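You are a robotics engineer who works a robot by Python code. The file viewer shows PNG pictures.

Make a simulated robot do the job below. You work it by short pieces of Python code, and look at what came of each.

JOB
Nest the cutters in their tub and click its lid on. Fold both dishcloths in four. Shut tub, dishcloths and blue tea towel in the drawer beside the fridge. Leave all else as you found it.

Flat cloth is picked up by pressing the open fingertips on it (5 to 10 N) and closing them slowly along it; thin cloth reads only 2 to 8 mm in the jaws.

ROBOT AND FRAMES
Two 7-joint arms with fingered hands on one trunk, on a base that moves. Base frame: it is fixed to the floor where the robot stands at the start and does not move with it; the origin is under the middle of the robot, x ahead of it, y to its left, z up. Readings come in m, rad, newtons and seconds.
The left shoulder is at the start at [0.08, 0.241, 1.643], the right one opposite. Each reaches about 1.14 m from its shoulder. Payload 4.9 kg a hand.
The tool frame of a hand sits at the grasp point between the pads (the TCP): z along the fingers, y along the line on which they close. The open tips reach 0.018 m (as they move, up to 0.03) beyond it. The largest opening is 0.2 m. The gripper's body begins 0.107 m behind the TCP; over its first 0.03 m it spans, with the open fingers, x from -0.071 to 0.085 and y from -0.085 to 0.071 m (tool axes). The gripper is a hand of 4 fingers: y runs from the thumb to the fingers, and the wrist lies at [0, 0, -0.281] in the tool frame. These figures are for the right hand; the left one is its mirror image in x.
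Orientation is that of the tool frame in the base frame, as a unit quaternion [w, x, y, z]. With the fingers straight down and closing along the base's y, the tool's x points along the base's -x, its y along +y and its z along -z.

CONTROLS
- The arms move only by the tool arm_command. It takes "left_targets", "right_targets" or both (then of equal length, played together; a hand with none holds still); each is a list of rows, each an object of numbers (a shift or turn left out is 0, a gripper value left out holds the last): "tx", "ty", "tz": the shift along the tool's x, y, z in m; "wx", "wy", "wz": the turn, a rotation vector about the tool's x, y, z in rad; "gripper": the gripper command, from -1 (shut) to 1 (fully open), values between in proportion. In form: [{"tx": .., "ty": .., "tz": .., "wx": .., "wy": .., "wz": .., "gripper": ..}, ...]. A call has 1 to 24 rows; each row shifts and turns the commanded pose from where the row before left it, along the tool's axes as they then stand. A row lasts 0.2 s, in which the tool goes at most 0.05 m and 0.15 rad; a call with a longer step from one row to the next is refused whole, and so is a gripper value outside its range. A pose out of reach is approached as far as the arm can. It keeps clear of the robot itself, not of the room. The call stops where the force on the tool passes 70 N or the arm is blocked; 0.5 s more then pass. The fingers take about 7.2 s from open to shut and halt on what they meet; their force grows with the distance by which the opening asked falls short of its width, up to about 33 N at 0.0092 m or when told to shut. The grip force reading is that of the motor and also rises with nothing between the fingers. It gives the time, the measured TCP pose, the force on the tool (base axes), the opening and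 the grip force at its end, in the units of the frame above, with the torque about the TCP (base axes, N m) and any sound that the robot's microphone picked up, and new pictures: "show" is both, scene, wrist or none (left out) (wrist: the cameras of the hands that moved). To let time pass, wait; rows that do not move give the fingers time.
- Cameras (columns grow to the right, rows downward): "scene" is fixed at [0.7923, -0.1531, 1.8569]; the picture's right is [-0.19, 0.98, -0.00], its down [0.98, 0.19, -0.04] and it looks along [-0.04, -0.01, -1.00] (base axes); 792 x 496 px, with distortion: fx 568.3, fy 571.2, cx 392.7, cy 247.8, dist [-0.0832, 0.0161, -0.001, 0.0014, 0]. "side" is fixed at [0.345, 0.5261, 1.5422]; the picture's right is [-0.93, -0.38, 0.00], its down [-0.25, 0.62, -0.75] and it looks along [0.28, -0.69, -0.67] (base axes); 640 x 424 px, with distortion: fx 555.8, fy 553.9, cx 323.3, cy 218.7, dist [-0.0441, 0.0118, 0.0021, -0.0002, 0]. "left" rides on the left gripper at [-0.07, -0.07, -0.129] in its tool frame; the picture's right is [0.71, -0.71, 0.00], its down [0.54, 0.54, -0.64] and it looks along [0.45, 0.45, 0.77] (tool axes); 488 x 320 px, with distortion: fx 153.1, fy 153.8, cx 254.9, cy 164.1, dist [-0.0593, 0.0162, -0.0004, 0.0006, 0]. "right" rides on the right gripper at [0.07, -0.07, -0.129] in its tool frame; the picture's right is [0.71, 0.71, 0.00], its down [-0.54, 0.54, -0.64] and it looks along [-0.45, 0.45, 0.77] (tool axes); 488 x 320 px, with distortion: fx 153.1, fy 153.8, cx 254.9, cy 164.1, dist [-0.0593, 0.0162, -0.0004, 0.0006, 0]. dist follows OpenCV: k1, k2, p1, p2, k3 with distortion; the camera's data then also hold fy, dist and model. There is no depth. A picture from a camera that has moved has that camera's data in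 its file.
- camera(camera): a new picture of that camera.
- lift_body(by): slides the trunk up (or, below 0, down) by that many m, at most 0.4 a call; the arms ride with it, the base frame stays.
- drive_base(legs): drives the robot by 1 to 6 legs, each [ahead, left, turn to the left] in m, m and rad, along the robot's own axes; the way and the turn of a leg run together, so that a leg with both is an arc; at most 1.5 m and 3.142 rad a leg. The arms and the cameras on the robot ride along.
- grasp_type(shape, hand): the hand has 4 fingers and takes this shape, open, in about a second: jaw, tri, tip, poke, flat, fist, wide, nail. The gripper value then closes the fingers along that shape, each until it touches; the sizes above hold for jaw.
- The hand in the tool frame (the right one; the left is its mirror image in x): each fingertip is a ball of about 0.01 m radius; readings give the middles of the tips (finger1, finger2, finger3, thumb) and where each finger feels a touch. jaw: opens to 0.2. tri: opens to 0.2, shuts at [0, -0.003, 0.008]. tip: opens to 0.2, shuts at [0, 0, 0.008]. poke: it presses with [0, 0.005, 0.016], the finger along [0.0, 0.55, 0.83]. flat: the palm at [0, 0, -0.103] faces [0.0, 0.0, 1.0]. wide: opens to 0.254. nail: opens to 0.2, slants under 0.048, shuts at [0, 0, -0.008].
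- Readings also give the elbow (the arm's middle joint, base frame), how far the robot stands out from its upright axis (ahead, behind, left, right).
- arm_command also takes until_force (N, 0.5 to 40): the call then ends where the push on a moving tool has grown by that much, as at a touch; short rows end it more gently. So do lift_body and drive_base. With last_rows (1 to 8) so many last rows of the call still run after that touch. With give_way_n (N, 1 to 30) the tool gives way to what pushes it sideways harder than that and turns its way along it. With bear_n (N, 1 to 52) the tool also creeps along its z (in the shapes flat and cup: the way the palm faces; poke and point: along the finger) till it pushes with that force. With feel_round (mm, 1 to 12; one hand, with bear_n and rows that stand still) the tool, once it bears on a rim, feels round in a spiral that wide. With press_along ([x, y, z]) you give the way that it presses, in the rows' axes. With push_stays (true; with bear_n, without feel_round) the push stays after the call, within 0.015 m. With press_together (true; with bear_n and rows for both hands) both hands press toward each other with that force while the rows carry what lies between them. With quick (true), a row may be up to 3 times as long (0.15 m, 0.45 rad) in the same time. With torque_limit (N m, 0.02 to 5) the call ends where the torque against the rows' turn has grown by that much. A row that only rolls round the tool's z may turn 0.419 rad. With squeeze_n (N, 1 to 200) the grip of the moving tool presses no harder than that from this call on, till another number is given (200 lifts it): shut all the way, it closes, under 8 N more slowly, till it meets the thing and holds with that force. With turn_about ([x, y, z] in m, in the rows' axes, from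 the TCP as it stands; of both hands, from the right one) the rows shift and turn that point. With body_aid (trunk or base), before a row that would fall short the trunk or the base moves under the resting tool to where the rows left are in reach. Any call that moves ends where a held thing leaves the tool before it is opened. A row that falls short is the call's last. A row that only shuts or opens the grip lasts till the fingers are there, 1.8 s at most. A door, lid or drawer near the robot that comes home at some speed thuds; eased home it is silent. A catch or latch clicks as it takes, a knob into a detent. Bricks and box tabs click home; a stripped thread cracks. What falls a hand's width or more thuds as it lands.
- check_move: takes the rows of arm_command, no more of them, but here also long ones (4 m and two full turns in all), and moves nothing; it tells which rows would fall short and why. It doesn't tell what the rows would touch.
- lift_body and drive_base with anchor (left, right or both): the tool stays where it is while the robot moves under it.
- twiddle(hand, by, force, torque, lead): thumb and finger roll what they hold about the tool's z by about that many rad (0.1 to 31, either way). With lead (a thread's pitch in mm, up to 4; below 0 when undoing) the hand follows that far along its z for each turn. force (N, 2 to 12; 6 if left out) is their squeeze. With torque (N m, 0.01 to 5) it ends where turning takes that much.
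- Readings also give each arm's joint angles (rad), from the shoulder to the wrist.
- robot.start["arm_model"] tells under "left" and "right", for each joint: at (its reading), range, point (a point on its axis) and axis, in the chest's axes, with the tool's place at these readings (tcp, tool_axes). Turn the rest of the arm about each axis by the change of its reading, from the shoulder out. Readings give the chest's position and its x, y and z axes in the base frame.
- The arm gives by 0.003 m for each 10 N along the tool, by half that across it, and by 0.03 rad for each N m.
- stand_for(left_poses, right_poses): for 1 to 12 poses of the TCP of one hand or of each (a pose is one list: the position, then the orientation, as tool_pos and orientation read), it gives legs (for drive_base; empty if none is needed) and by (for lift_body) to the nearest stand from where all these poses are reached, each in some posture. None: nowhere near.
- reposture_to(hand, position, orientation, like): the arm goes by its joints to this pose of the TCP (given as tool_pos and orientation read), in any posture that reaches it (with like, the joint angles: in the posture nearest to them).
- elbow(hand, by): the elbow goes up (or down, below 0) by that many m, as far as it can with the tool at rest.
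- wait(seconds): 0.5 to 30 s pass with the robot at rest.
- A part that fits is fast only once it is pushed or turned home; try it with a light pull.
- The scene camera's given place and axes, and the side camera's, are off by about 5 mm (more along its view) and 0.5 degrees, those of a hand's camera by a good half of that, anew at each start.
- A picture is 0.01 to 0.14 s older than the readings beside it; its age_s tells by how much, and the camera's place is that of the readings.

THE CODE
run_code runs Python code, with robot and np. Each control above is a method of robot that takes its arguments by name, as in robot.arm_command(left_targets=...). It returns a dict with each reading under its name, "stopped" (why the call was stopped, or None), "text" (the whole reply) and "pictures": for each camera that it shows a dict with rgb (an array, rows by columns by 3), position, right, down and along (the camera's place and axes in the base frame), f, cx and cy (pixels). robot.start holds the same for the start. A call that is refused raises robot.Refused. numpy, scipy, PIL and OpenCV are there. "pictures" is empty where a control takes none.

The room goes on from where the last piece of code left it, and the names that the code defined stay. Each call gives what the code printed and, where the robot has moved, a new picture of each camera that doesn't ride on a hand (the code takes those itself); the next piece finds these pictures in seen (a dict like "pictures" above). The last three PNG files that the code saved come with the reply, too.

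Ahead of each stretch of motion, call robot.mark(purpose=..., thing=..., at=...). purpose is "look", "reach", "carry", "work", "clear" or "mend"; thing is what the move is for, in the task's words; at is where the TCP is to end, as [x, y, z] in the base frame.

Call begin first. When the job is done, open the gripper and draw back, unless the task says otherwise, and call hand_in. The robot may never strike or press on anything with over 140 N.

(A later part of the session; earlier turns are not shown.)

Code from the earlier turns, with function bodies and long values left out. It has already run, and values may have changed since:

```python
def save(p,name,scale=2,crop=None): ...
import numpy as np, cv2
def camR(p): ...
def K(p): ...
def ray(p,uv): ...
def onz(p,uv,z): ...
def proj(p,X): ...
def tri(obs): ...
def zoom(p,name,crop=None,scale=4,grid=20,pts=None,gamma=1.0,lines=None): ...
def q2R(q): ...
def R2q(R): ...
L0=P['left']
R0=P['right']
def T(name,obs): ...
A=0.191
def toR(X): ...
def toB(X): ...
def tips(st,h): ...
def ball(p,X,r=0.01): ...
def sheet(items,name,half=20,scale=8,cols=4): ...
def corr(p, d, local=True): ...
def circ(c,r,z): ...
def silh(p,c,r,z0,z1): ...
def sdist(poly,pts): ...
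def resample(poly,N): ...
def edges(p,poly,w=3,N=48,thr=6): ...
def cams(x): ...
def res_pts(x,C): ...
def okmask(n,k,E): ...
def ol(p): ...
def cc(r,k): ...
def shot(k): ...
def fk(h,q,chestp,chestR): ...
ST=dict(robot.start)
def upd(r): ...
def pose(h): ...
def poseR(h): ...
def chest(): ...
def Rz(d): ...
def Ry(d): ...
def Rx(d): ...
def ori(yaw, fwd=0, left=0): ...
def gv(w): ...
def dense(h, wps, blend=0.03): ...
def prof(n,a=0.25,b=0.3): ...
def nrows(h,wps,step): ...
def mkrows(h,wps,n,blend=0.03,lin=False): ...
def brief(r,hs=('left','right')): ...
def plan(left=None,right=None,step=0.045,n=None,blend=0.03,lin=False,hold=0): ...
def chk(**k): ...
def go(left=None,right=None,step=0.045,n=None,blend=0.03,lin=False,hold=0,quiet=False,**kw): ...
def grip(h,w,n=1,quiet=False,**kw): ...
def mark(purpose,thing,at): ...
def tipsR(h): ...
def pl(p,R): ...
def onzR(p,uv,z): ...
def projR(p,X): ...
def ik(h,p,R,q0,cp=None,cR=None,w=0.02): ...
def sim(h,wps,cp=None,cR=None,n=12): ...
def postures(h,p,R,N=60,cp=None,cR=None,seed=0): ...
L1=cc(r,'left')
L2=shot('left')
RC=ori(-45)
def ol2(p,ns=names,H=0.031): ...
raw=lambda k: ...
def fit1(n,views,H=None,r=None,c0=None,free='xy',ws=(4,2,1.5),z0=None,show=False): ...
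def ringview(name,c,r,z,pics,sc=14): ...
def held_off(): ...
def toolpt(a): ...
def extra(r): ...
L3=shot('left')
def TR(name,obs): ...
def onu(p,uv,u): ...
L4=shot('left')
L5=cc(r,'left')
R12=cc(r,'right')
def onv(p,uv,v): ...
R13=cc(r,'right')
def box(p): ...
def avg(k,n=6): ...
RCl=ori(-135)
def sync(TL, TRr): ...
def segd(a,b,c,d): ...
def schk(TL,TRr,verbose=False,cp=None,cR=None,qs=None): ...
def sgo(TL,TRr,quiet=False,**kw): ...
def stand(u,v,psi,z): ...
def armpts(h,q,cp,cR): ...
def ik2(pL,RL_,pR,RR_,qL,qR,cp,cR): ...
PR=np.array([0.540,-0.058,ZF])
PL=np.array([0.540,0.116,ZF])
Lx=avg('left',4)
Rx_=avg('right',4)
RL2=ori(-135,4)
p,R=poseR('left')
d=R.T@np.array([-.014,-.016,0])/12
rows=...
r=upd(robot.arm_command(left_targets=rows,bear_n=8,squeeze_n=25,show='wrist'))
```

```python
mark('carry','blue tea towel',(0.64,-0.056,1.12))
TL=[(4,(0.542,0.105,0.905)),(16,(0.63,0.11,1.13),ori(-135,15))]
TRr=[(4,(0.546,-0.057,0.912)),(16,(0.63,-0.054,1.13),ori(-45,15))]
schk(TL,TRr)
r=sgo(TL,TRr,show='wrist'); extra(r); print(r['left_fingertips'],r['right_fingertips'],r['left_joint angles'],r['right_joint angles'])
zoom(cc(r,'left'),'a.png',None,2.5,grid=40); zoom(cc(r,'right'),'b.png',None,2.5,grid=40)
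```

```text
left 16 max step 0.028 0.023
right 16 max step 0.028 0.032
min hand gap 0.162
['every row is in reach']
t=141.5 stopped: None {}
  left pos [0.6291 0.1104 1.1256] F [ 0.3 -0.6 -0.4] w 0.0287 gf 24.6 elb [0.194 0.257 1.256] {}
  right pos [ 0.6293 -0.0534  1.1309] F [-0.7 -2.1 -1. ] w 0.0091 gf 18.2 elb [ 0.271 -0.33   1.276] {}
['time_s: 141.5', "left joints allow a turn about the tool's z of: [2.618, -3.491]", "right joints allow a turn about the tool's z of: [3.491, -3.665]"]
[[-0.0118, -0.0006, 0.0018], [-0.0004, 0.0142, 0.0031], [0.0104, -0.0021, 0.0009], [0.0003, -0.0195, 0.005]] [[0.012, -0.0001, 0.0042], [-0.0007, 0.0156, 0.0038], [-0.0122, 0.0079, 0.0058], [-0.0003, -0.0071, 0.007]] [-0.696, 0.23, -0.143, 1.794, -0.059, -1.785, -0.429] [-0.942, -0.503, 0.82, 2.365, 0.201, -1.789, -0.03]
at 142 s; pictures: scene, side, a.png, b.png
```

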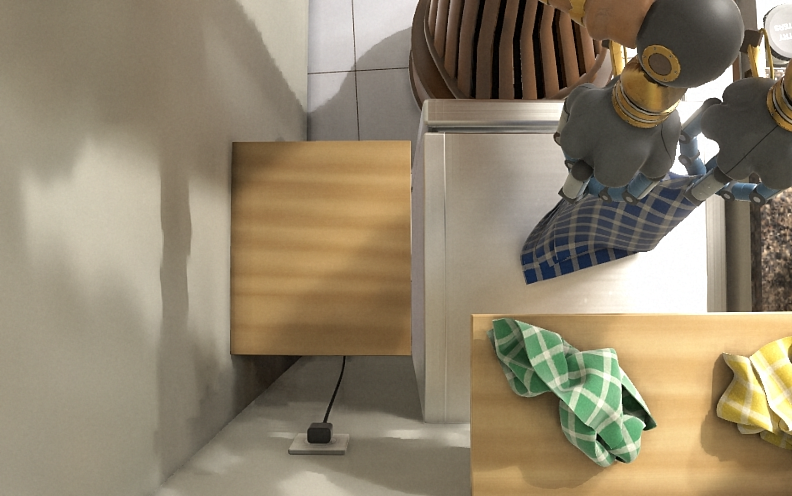

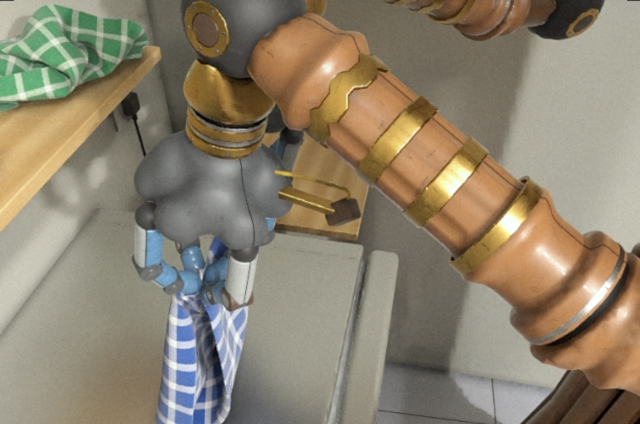

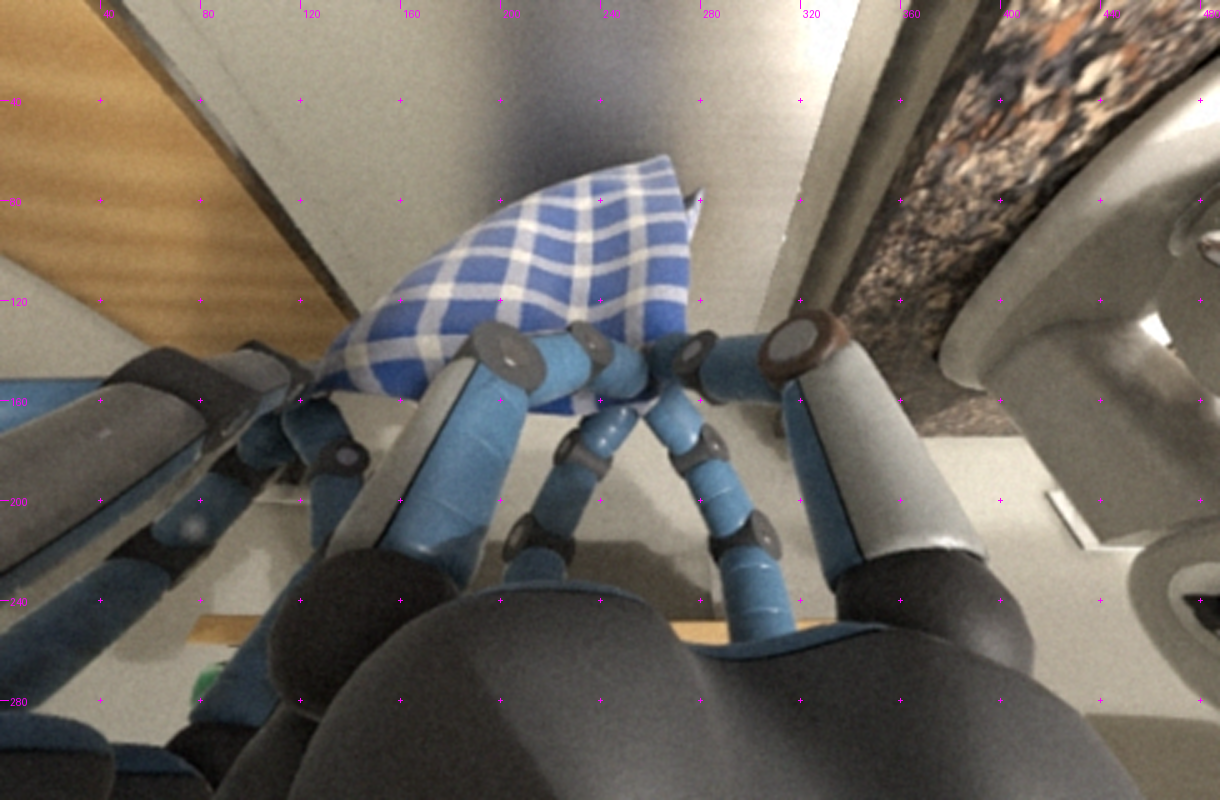

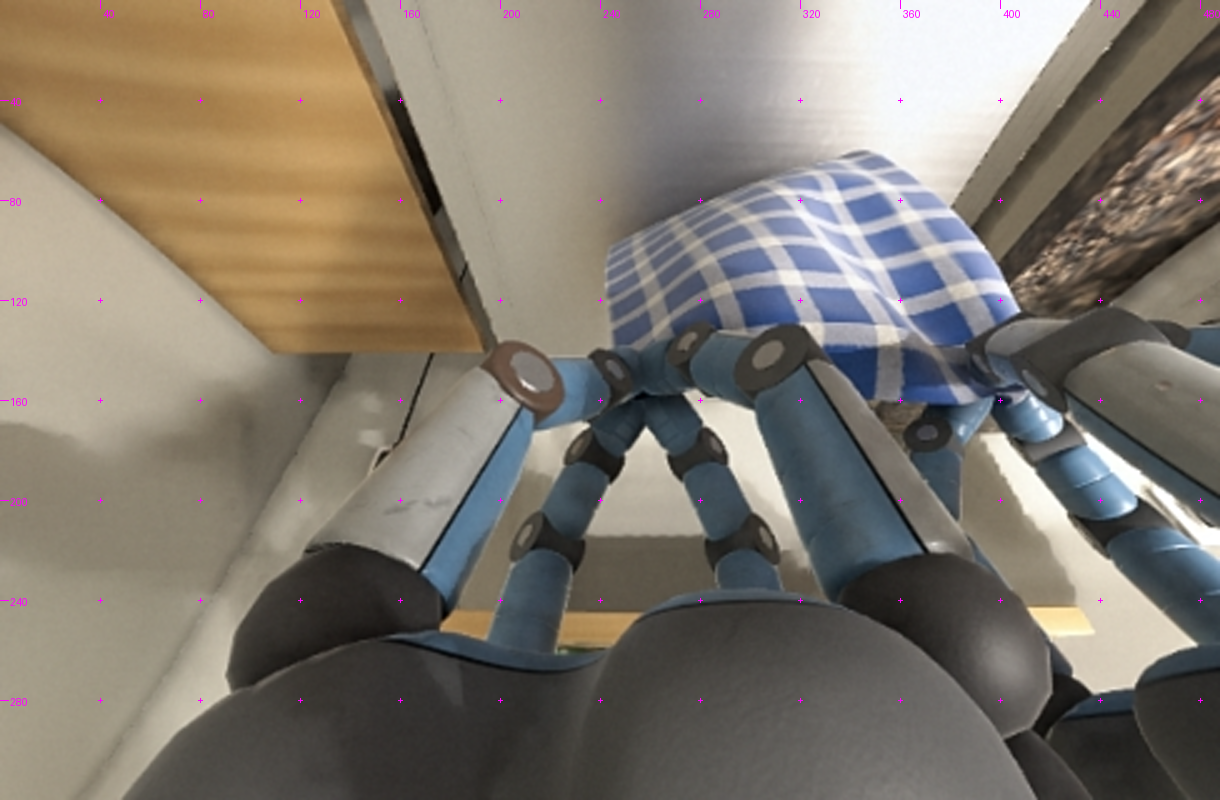

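```python
def leg(u,v,psi):
    x,y,th=ST['robot x, y, heading']; tg=toB([u,v,0]); dth=np.radians(psi)+A-th
    d=np.array([tg[0]-x,tg[1]-y]); a=th+dth/2; k=1 if abs(dth)<1e-3 else (dth/2)/np.sin(dth/2)
    return [float(k*(d[0]*np.cos(a)+d[1]*np.sin(a))),float(k*(-d[0]*np.sin(a)+d[1]*np.cos(a))),float(dth)]
def base(): x,y,th=ST['robot x, y, heading']; return toR([x,y,0])[:2],np.degrees(th-A),ST['chest position'][2]
mark('carry','blue tea towel',(0.56,0.05,1.245))
r=upd(robot.lift_body(by=0.115)); brief(r)
r=upd(robot.drive_base(legs=[leg(0.02,0.05,38)])); brief(r); print(base(),r['left_joint angles'],r['right_joint angles'])
```

```text
t=143.8 stopped: None {}
  left pos [0.6294 0.11   1.2399] F [ 0.7 -1.3  0.8] w 0.0287 gf 24.8 elb [0.193 0.255 1.371] {}
  right pos [ 0.63   -0.0542  1.2445] F [-0.7 -0.5 -0.9] w 0.0091 gf 17.8 elb [ 0.271 -0.332  1.393] {}
t=145.9 stopped: None {}
  left pos [0.5298 0.2226 1.2416] F [ 1.9 -0.7 -1.3] w 0.0287 gf 25.1 elb [0.077 0.278 1.371] {}
  right pos [0.5622 0.0615 1.2471] F [-0.9 -1.3 -0.7] w 0.0089 gf 18.1 elb [ 0.268 -0.282  1.394] {}
(array([0.0203, 0.049 ]), np.float64(37.47143980155583), 1.7972) [-0.719, 0.227, -0.115, 1.796, -0.066, -1.784, -0.436] [-0.944, -0.511, 0.812, 2.367, 0.195, -1.78, -0.019]
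at 147 s; pictures: scene, side
```

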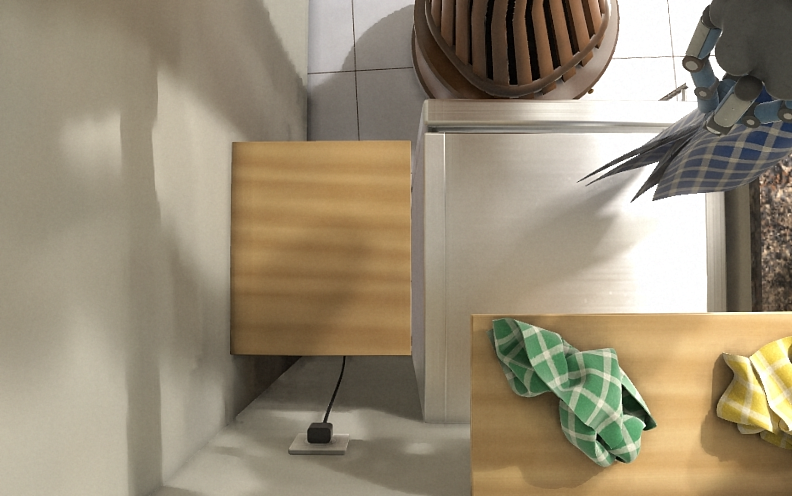

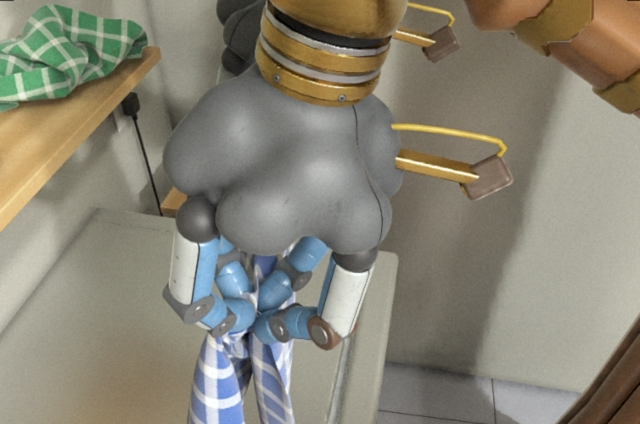

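```python
sp=np.array(robot.start['pictures']['side']['position']); print(toR(sp))
for nm,p in dict(L0=L0,R0=R0,L1=L1,L2=L2,L3=L3,L4=L4,L5=L5,R12=R12,R13=R13,Ln=shot('left'),Rn=shot('right')).items():
    c=camR(p)@(sp-p['position']); print(nm,np.round(c[:2]/c[2]*153+[255,164]) if c[2]>0 else None,end='; ')
print()
def pair(t,u,vc,z,fw,lf,gap=0.164,lfl=None,rot=0):
    d=Rz(rot)@np.array([0,gap/2,0]); c=np.array([u,vc,z])
    return (t,c+d,Rz(rot)@ori(-135,fw,lf/3 if lfl is None else lfl)),(t,c-d,Rz(rot)@ori(-45,fw,lf))
TL,TRr=zip(pair(6,0.47,0.33,1.245,12,6,rot=8),pair(16,0.365,0.645,1.245,5,12))
schk(TL,TRr,4)
```

```text
[0.4386 0.451  1.5422]
L0 [211. 946.]; R0 [1647. 1581.]; L1 None; L2 None; L3 [-901. 2283.]; L4 None; L5 [133. 882.]; R12 None; R13 None; Ln None; Rn None; 
left 16 max step 0.044 0.025
right 16 max step 0.045 0.027
min hand gap 0.165
['every row is in reach']
4  [0.49 0.33 1.24] [-0.6  0.2 -0.   1.9 -0.  -1.8 -0.7] 0.00 el [0.04 0.3  1.36] | [0.51 0.17 1.25] [-1.  -0.3  0.7  2.3  0.1 -1.9  0.1] 0.00 el [ 0.27 -0.2   1.36] | 0.18
8  [0.44 0.48 1.25] [-0.4  0.1  0.1  1.9 -0.  -1.9 -1. ] 0.00 el [0.03 0.32 1.36] | [0.45 0.32 1.25] [-1.1 -0.   0.7  2.1 -0.1 -1.9  0.2] 0.00 el [ 0.25 -0.07  1.35] | 0.18
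12  [0.39 0.65 1.25] [-0.2  0.3  0.2  1.8 -0.  -1.9 -1.5] 0.00 el [0.06 0.37 1.38] | [0.39 0.48 1.25] [-1.2  0.3  0.6  1.8 -0.2 -1.8  0.3] 0.00 el [0.21 0.07 1.38] | 0.16
16  [0.36 0.73 1.25] [-0.   0.4  0.2  1.7 -0.1 -1.9 -1.6] 0.00 el [0.08 0.41 1.39] | [0.36 0.56 1.25] [-1.2  0.4  0.6  1.6 -0.2 -1.7  0.4] 0.00 el [0.2  0.13 1.41] | 0.14
at 149 s; pictures: scene, side
```

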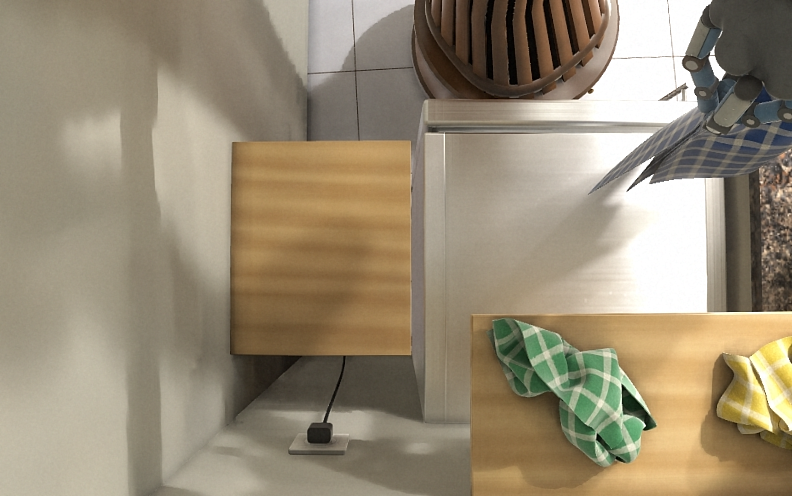

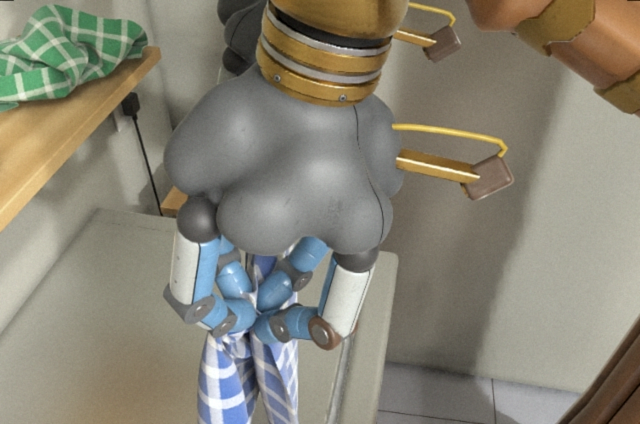

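```python
r=upd(robot.elbow(hand='left',by=0.06)); brief(r); extra(r); print(r['left_joint angles'],r['right_joint angles'])
```

```text
t=152.5 stopped: None {}
  left pos [0.5339 0.221  1.2403] F [ 1.5 -1.9  0.1] w 0.0287 gf 24.5 elb [0.137 0.452 1.428] {}
  right pos [0.5663 0.0602 1.2456] F [-0.4 -1.7  1.8] w 0.0089 gf 17.8 elb [ 0.268 -0.283  1.393] {}
['time_s: 152.5']
[0.178, 0.585, -1.386, 1.798, 0.401, -1.698, 0.075] [-0.942, -0.513, 0.813, 2.368, 0.197, -1.78, -0.021]
at 153 s; pictures: scene, side
```

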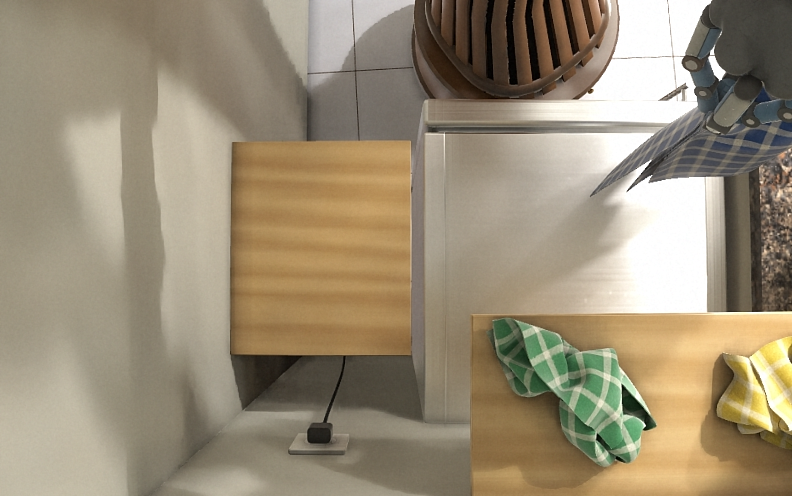

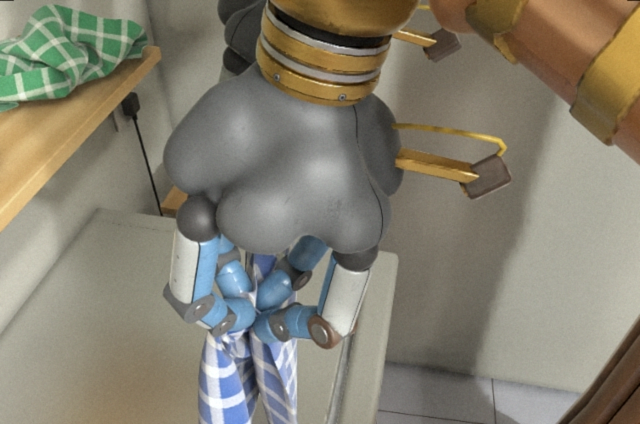

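```python
TL,TRr=zip(pair(6,0.45,0.28,1.245,15,6,rot=8),pair(11,0.375,0.46,1.24,13,9,rot=4),pair(18,0.335,0.64,1.225,8,12))
schk(TL,TRr,6)
mark('carry','blue tea towel',(0.335,0.56,1.225))
r=sgo(TL,TRr); print(r['left_joint angles'],r['right_joint angles'])
r=upd(robot.wait(seconds=0.8))
Ln=shot('left'); Rn=shot('right')
zoom(Ln,'a.png',None,2.5,grid=40,gamma=1.3,lines=box(Ln)); zoom(Rn,'b.png',None,2.5,grid=40,gamma=1.3,lines=box(Rn))
```

```text
left 18 max step 0.042 0.021
right 18 max step 0.043 0.023
min hand gap 0.164
['every row is in reach']
6  [0.44 0.36 1.25] [ 0.8  0.6 -1.7  2.1  0.4 -1.7 -0.2] 0.00 el [0.01 0.52 1.42] | [0.46 0.2  1.25] [-1.  -0.4  0.6  2.3  0.  -1.8  0.3] 0.00 el [ 0.27 -0.21  1.36] | 0.18
12  [0.36 0.57 1.24] [ 1.2  0.8 -1.8  2.   0.7 -1.5 -0.5] 0.00 el [-0.11  0.61  1.48] | [0.37 0.41 1.24] [-1.2  0.1  0.5  2.  -0.2 -1.8  0.4] 0.00 el [ 0.23 -0.02  1.35] | 0.19
18  [0.34 0.72 1.23] [ 1.2  0.9 -1.7  1.7  0.9 -1.4 -0.8] 0.00 el [-0.11  0.64  1.52] | [0.34 0.56 1.23] [-1.1  0.4  0.4  1.6 -0.2 -1.7  0.5] 0.00 el [0.21 0.11 1.39] | 0.20
t=157.6 stopped: None {}
  left pos [0.3328 0.723  1.224 ] F [ 0.8 -1.6 -0.3] w 0.0287 gf 25.4 elb [-0.119  0.637  1.517] {}
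  right pos [0.3336 0.559  1.2243] F [-1.4 -2.  -1.3] w 0.0089 gf 18.4 elb [0.208 0.102 1.392] {}
[1.192, 0.902, -1.679, 1.759, 0.829, -1.456, -0.841] [-1.124, 0.358, 0.412, 1.602, -0.236, -1.686, 0.518]
at 159 s; pictures: scene, side, a.png, b.png
```

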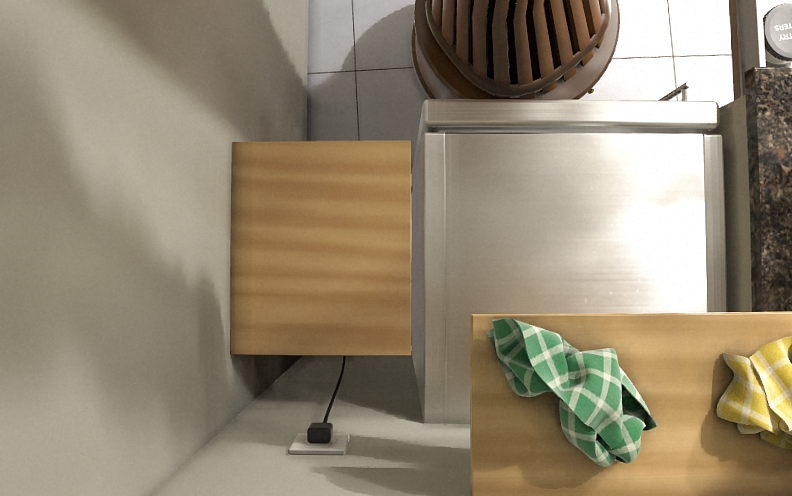

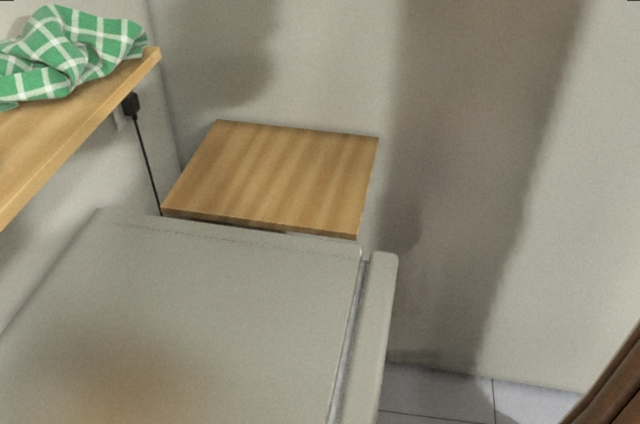

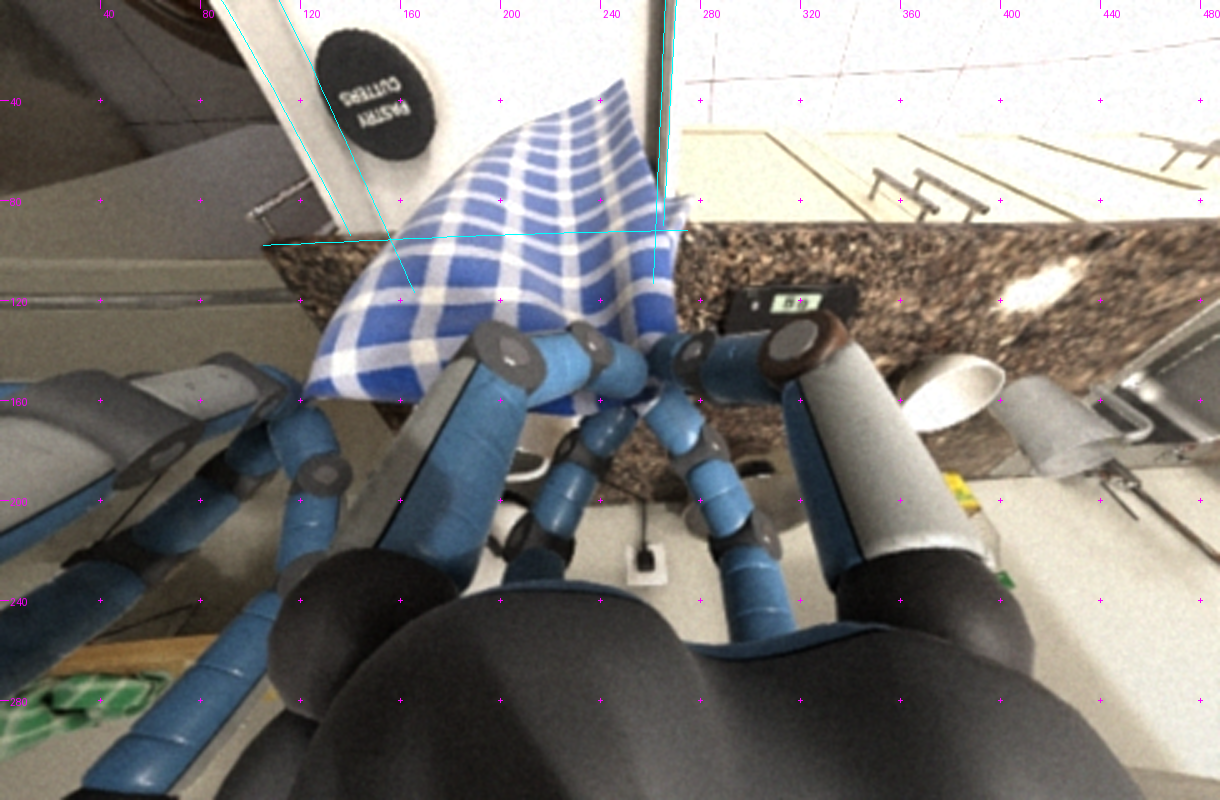

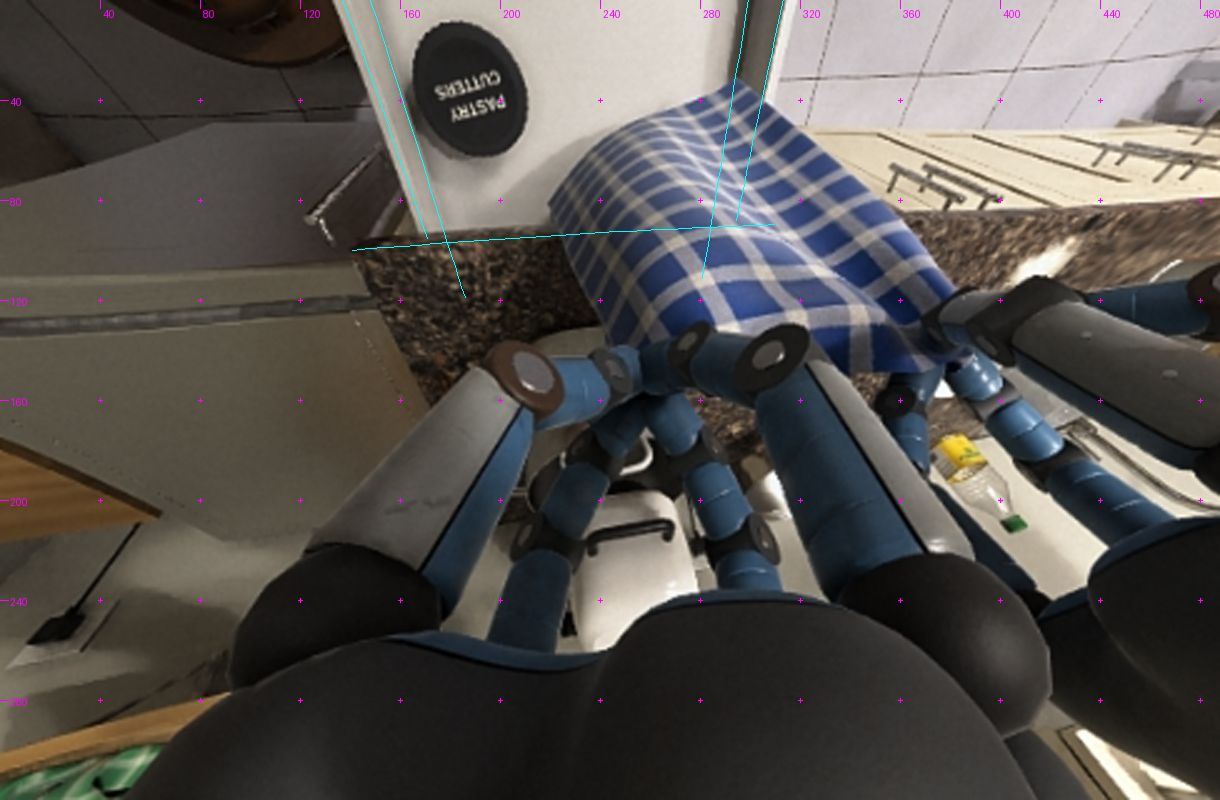

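```python
TR('near-left corner',[(Ln,(249,32)),(Rn,(294,33))]); print(onzR(Ln,(276,79),.91),onzR(Rn,(219,81),.91))
mark('carry','blue tea towel',(0.105,0.555,0.80))
r=upd(robot.lift_body(by=-0.115)); brief(r)
Ln=shot('left'); Rn=shot('right')
zoom(Ln,'a.png',None,2.5,grid=40,gamma=1.3,lines=box(Ln)); zoom(Rn,'b.png',None,2.5,grid=40,gamma=1.3,lines=box(Rn))
```

```text
near-left corner [0.2695 0.731  0.8774] [array([-0. , -0.3]), array([-0. ,  0.3])]
[0.3639 0.7995 0.91  ] [0.3646 0.5341 0.91  ]
t=160.8 stopped: None {}
  left pos [0.3329 0.7233 1.1101] F [-0.3 -2.  -1.2] w 0.0287 gf 24.8 elb [-0.119  0.639  1.403] {}
  right pos [0.3337 0.5587 1.1102] F [-0.  -1.2  0. ] w 0.0089 gf 18.4 elb [0.205 0.103 1.277] {}
at 162 s; pictures: scene, side, a.png, b.png
```

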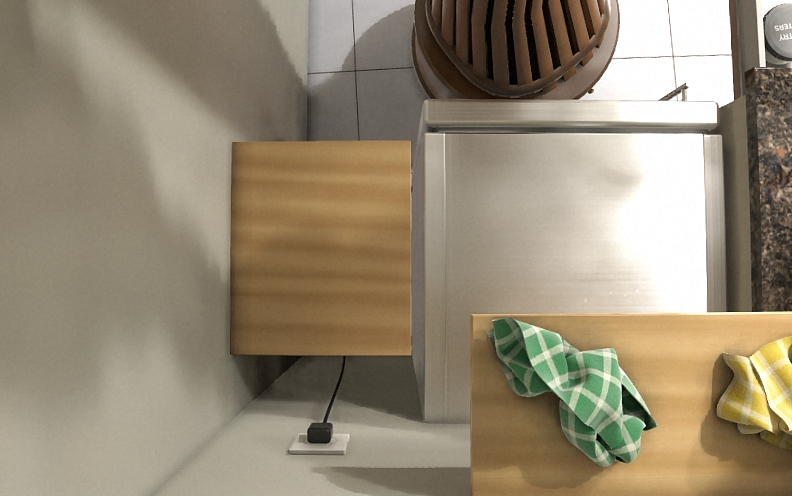

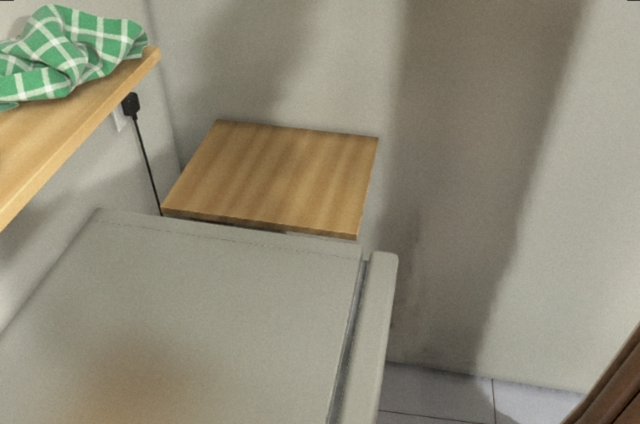

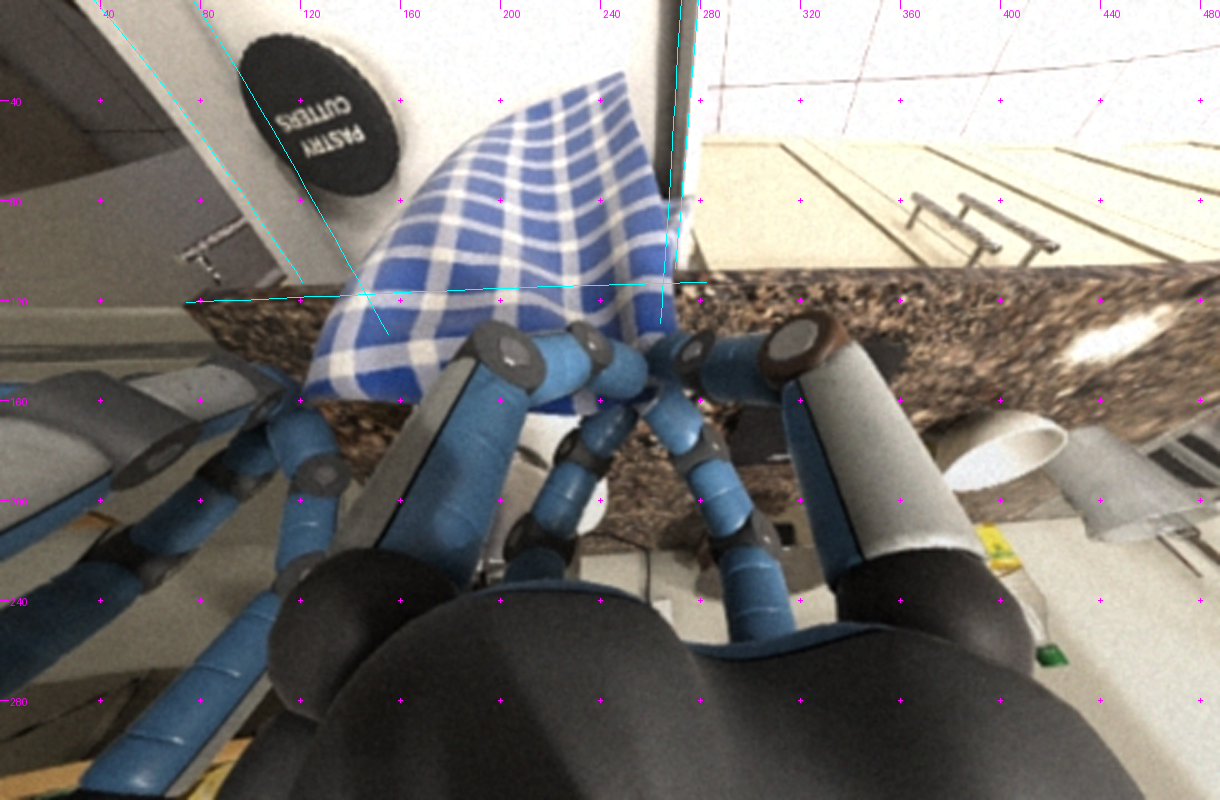

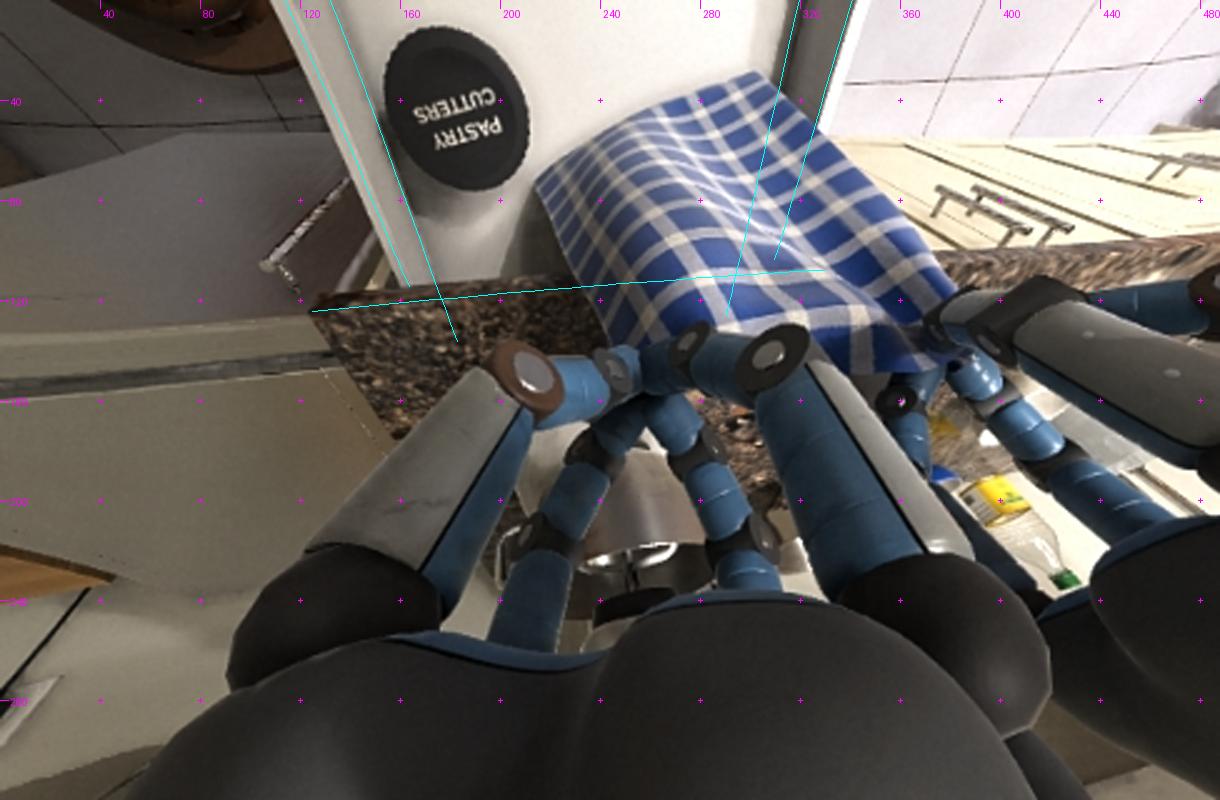

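```python
TL,TRr=zip(pair(3,0.345,0.628,1.13,8,12),pair(8,0.41,0.618,1.135,10,12),pair(11,0.405,0.618,1.115,10,12),pair(17,0.30,0.622,1.06,6,12),pair(23,0.20,0.628,0.975,0,12))
schk(TL,TRr,6)
r=sgo(TL,TRr); print(r['left_joint angles'],r['right_joint angles'])
Ln=shot('left'); Rn=shot('right')
zoom(Ln,'a.png',None,2.5,grid=40,gamma=1.3,lines=box(Ln)); zoom(Rn,'b.png',None,2.5,grid=40,gamma=1.3,lines=box(Rn))
```

```text
left 23 max step 0.029 0.023
right 23 max step 0.029 0.023
min hand gap 0.171
['every row is in reach']
6  [0.39 0.7  1.13] [ 1.   0.9 -1.6  1.7  0.8 -1.5 -0.8] 0.00 el [-0.07  0.65  1.41] | [0.39 0.54 1.13] [-1.1  0.4  0.5  1.7 -0.2 -1.7  0.4] 0.00 el [0.22 0.11 1.28] | 0.20
12  [0.4  0.7  1.11] [ 1.   0.9 -1.6  1.7  0.8 -1.4 -0.8] 0.00 el [-0.06  0.65  1.4 ] | [0.4  0.54 1.11] [-1.1  0.3  0.5  1.6 -0.2 -1.7  0.4] 0.00 el [0.22 0.1  1.27] | 0.20
18  [0.28 0.7  1.05] [ 1.3  0.9 -1.8  1.7  0.8 -1.4 -0.9] 0.00 el [-0.15  0.62  1.38] | [0.28 0.54 1.05] [-1.2  0.3  0.4  1.5 -0.2 -1.6  0.6] 0.00 el [0.2  0.08 1.26] | 0.20
23  [0.2  0.71 0.98] [ 1.4  0.9 -2.   1.7  0.7 -1.3 -0.9] 0.00 el [-0.19  0.6   1.37] | [0.2  0.55 0.98] [-1.3  0.3  0.4  1.4 -0.1 -1.4  0.7] 0.00 el [0.19 0.07 1.26] | 0.20
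t=166.9 stopped: None {}
  left pos [0.1994 0.7091 0.9743] F [1.2 0.1 0.2] w 0.0287 gf 25.0 elb [-0.189  0.592  1.373] {}
  right pos [0.1999 0.5463 0.9747] F [ 0.1 -1.4  0.5] w 0.0089 gf 18.3 elb [0.189 0.07  1.265] {}
[1.428, 0.841, -1.965, 1.681, 0.712, -1.344, -0.941] [-1.281, 0.29, 0.414, 1.37, -0.11, -1.429, 0.752]
at 167 s; pictures: scene, side, a.png, b.png
```

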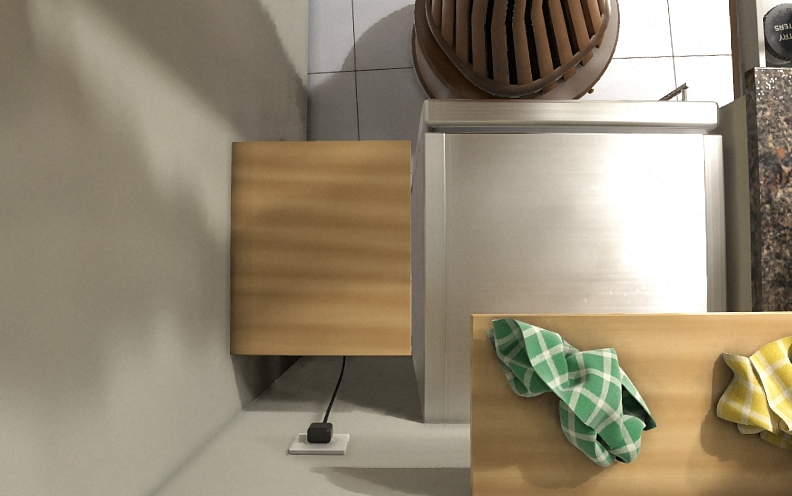

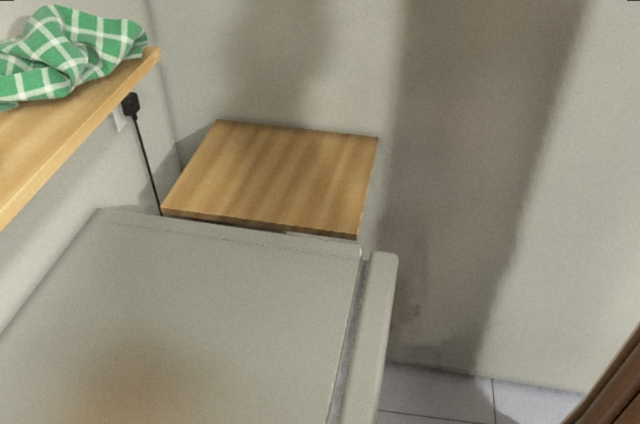

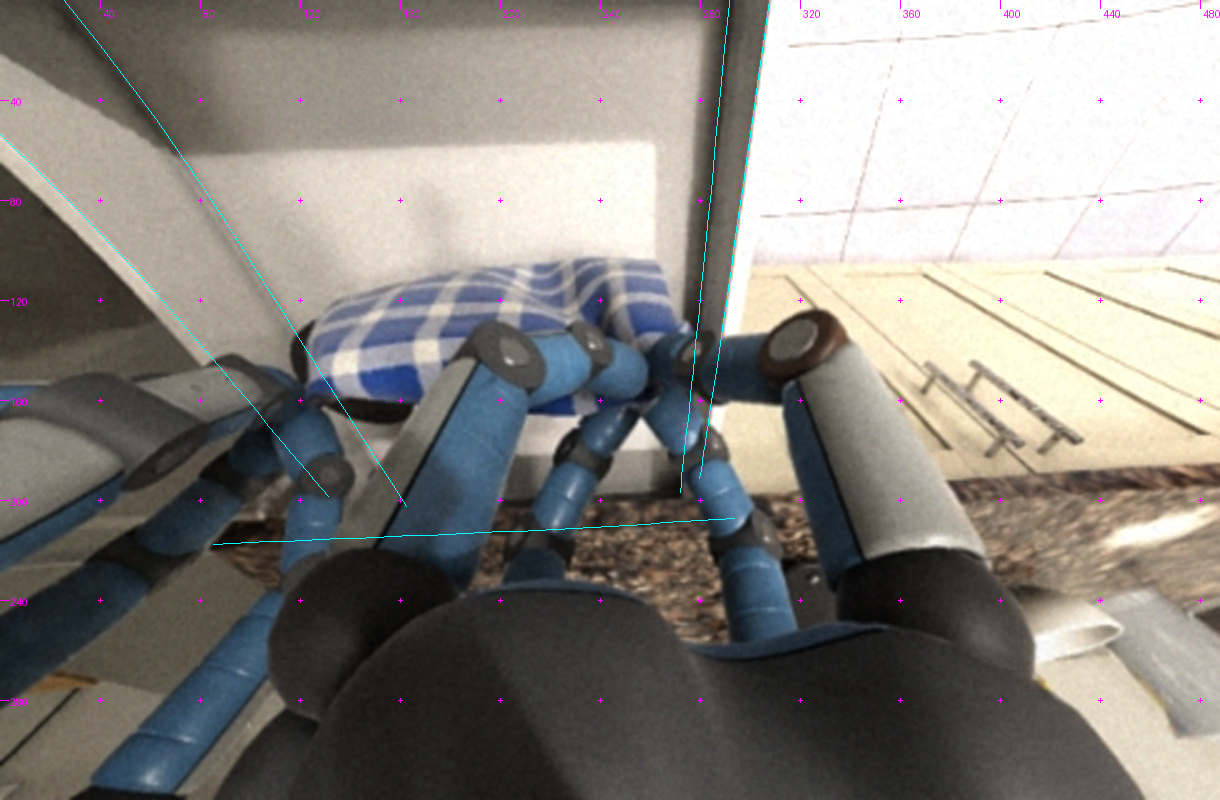

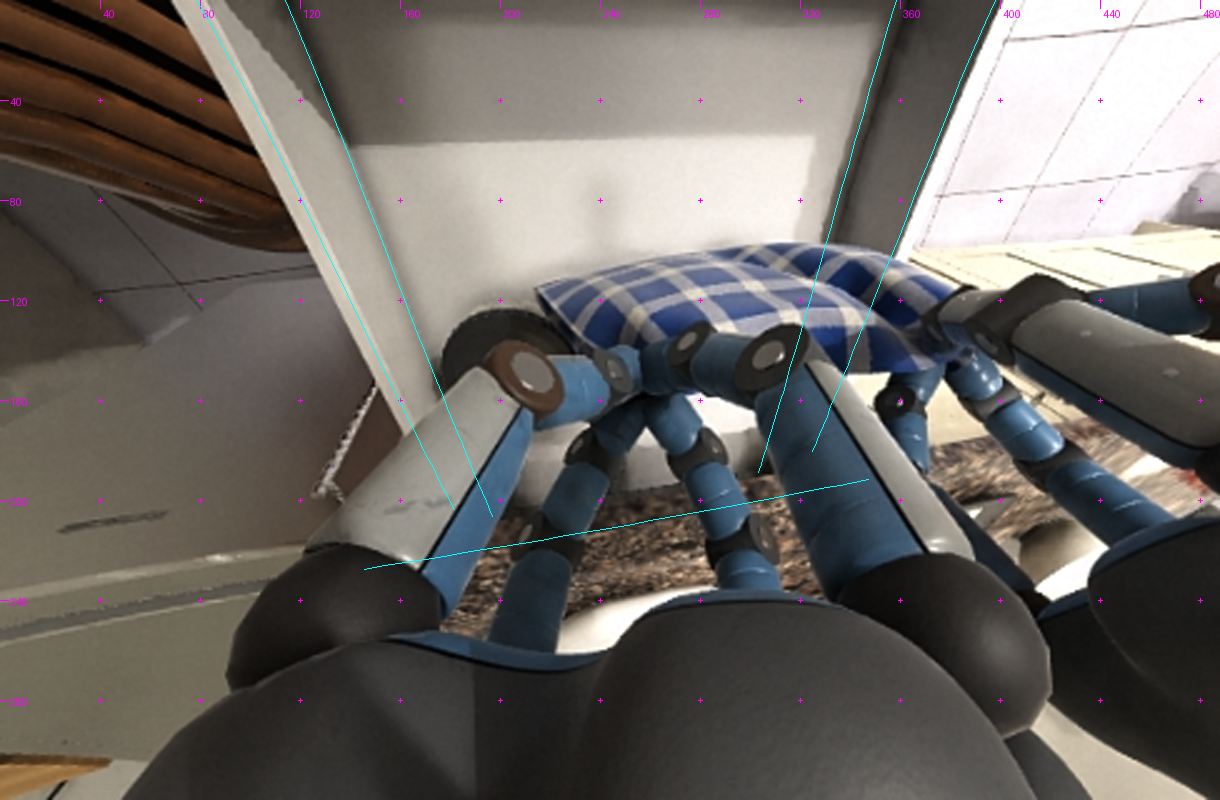

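```python
TL,TRr=zip(pair(6,0.125,0.638,0.925,-6,12,gap=.166))
r=sgo(TL,TRr,quiet=True)
r=upd(robot.lift_body(by=-0.09))
TL,TRr=zip(pair(5,0.108,0.638,0.802,-10,10,gap=.166))
schk(TL,TRr)
r=sgo(TL,TRr,until_force=8); print(r['left_joint angles'],r['right_joint angles'])
Ln=shot('left'); Rn=shot('right')
zoom(Ln,'a.png',None,2.5,grid=40,gamma=1.0,lines=box(Ln)); zoom(Rn,'b.png',None,2.5,grid=40,gamma=1.0,lines=box(Rn))
```

```text
left 5 max step 0.011 0.021
right 5 max step 0.011 0.023
min hand gap 0.172
['every row is in reach']
t=172.7 stopped: None {}
  left pos [0.1083 0.7201 0.8019] F [ 1.5 -0.7 -0.7] w 0.0287 gf 25.3 elb [-0.189  0.585  1.277] {}
  right pos [0.1081 0.5553 0.8038] F [ 0.4 -1.1  7.2] w 0.0089 gf 17.9 elb [0.171 0.105 1.193] {}
[1.436, 0.833, -2.07, 1.482, 0.689, -1.302, -0.998] [-1.304, 0.387, 0.426, 1.031, 0.016, -1.215, 0.775]
at 173 s; pictures: scene, side, a.png, b.png
```

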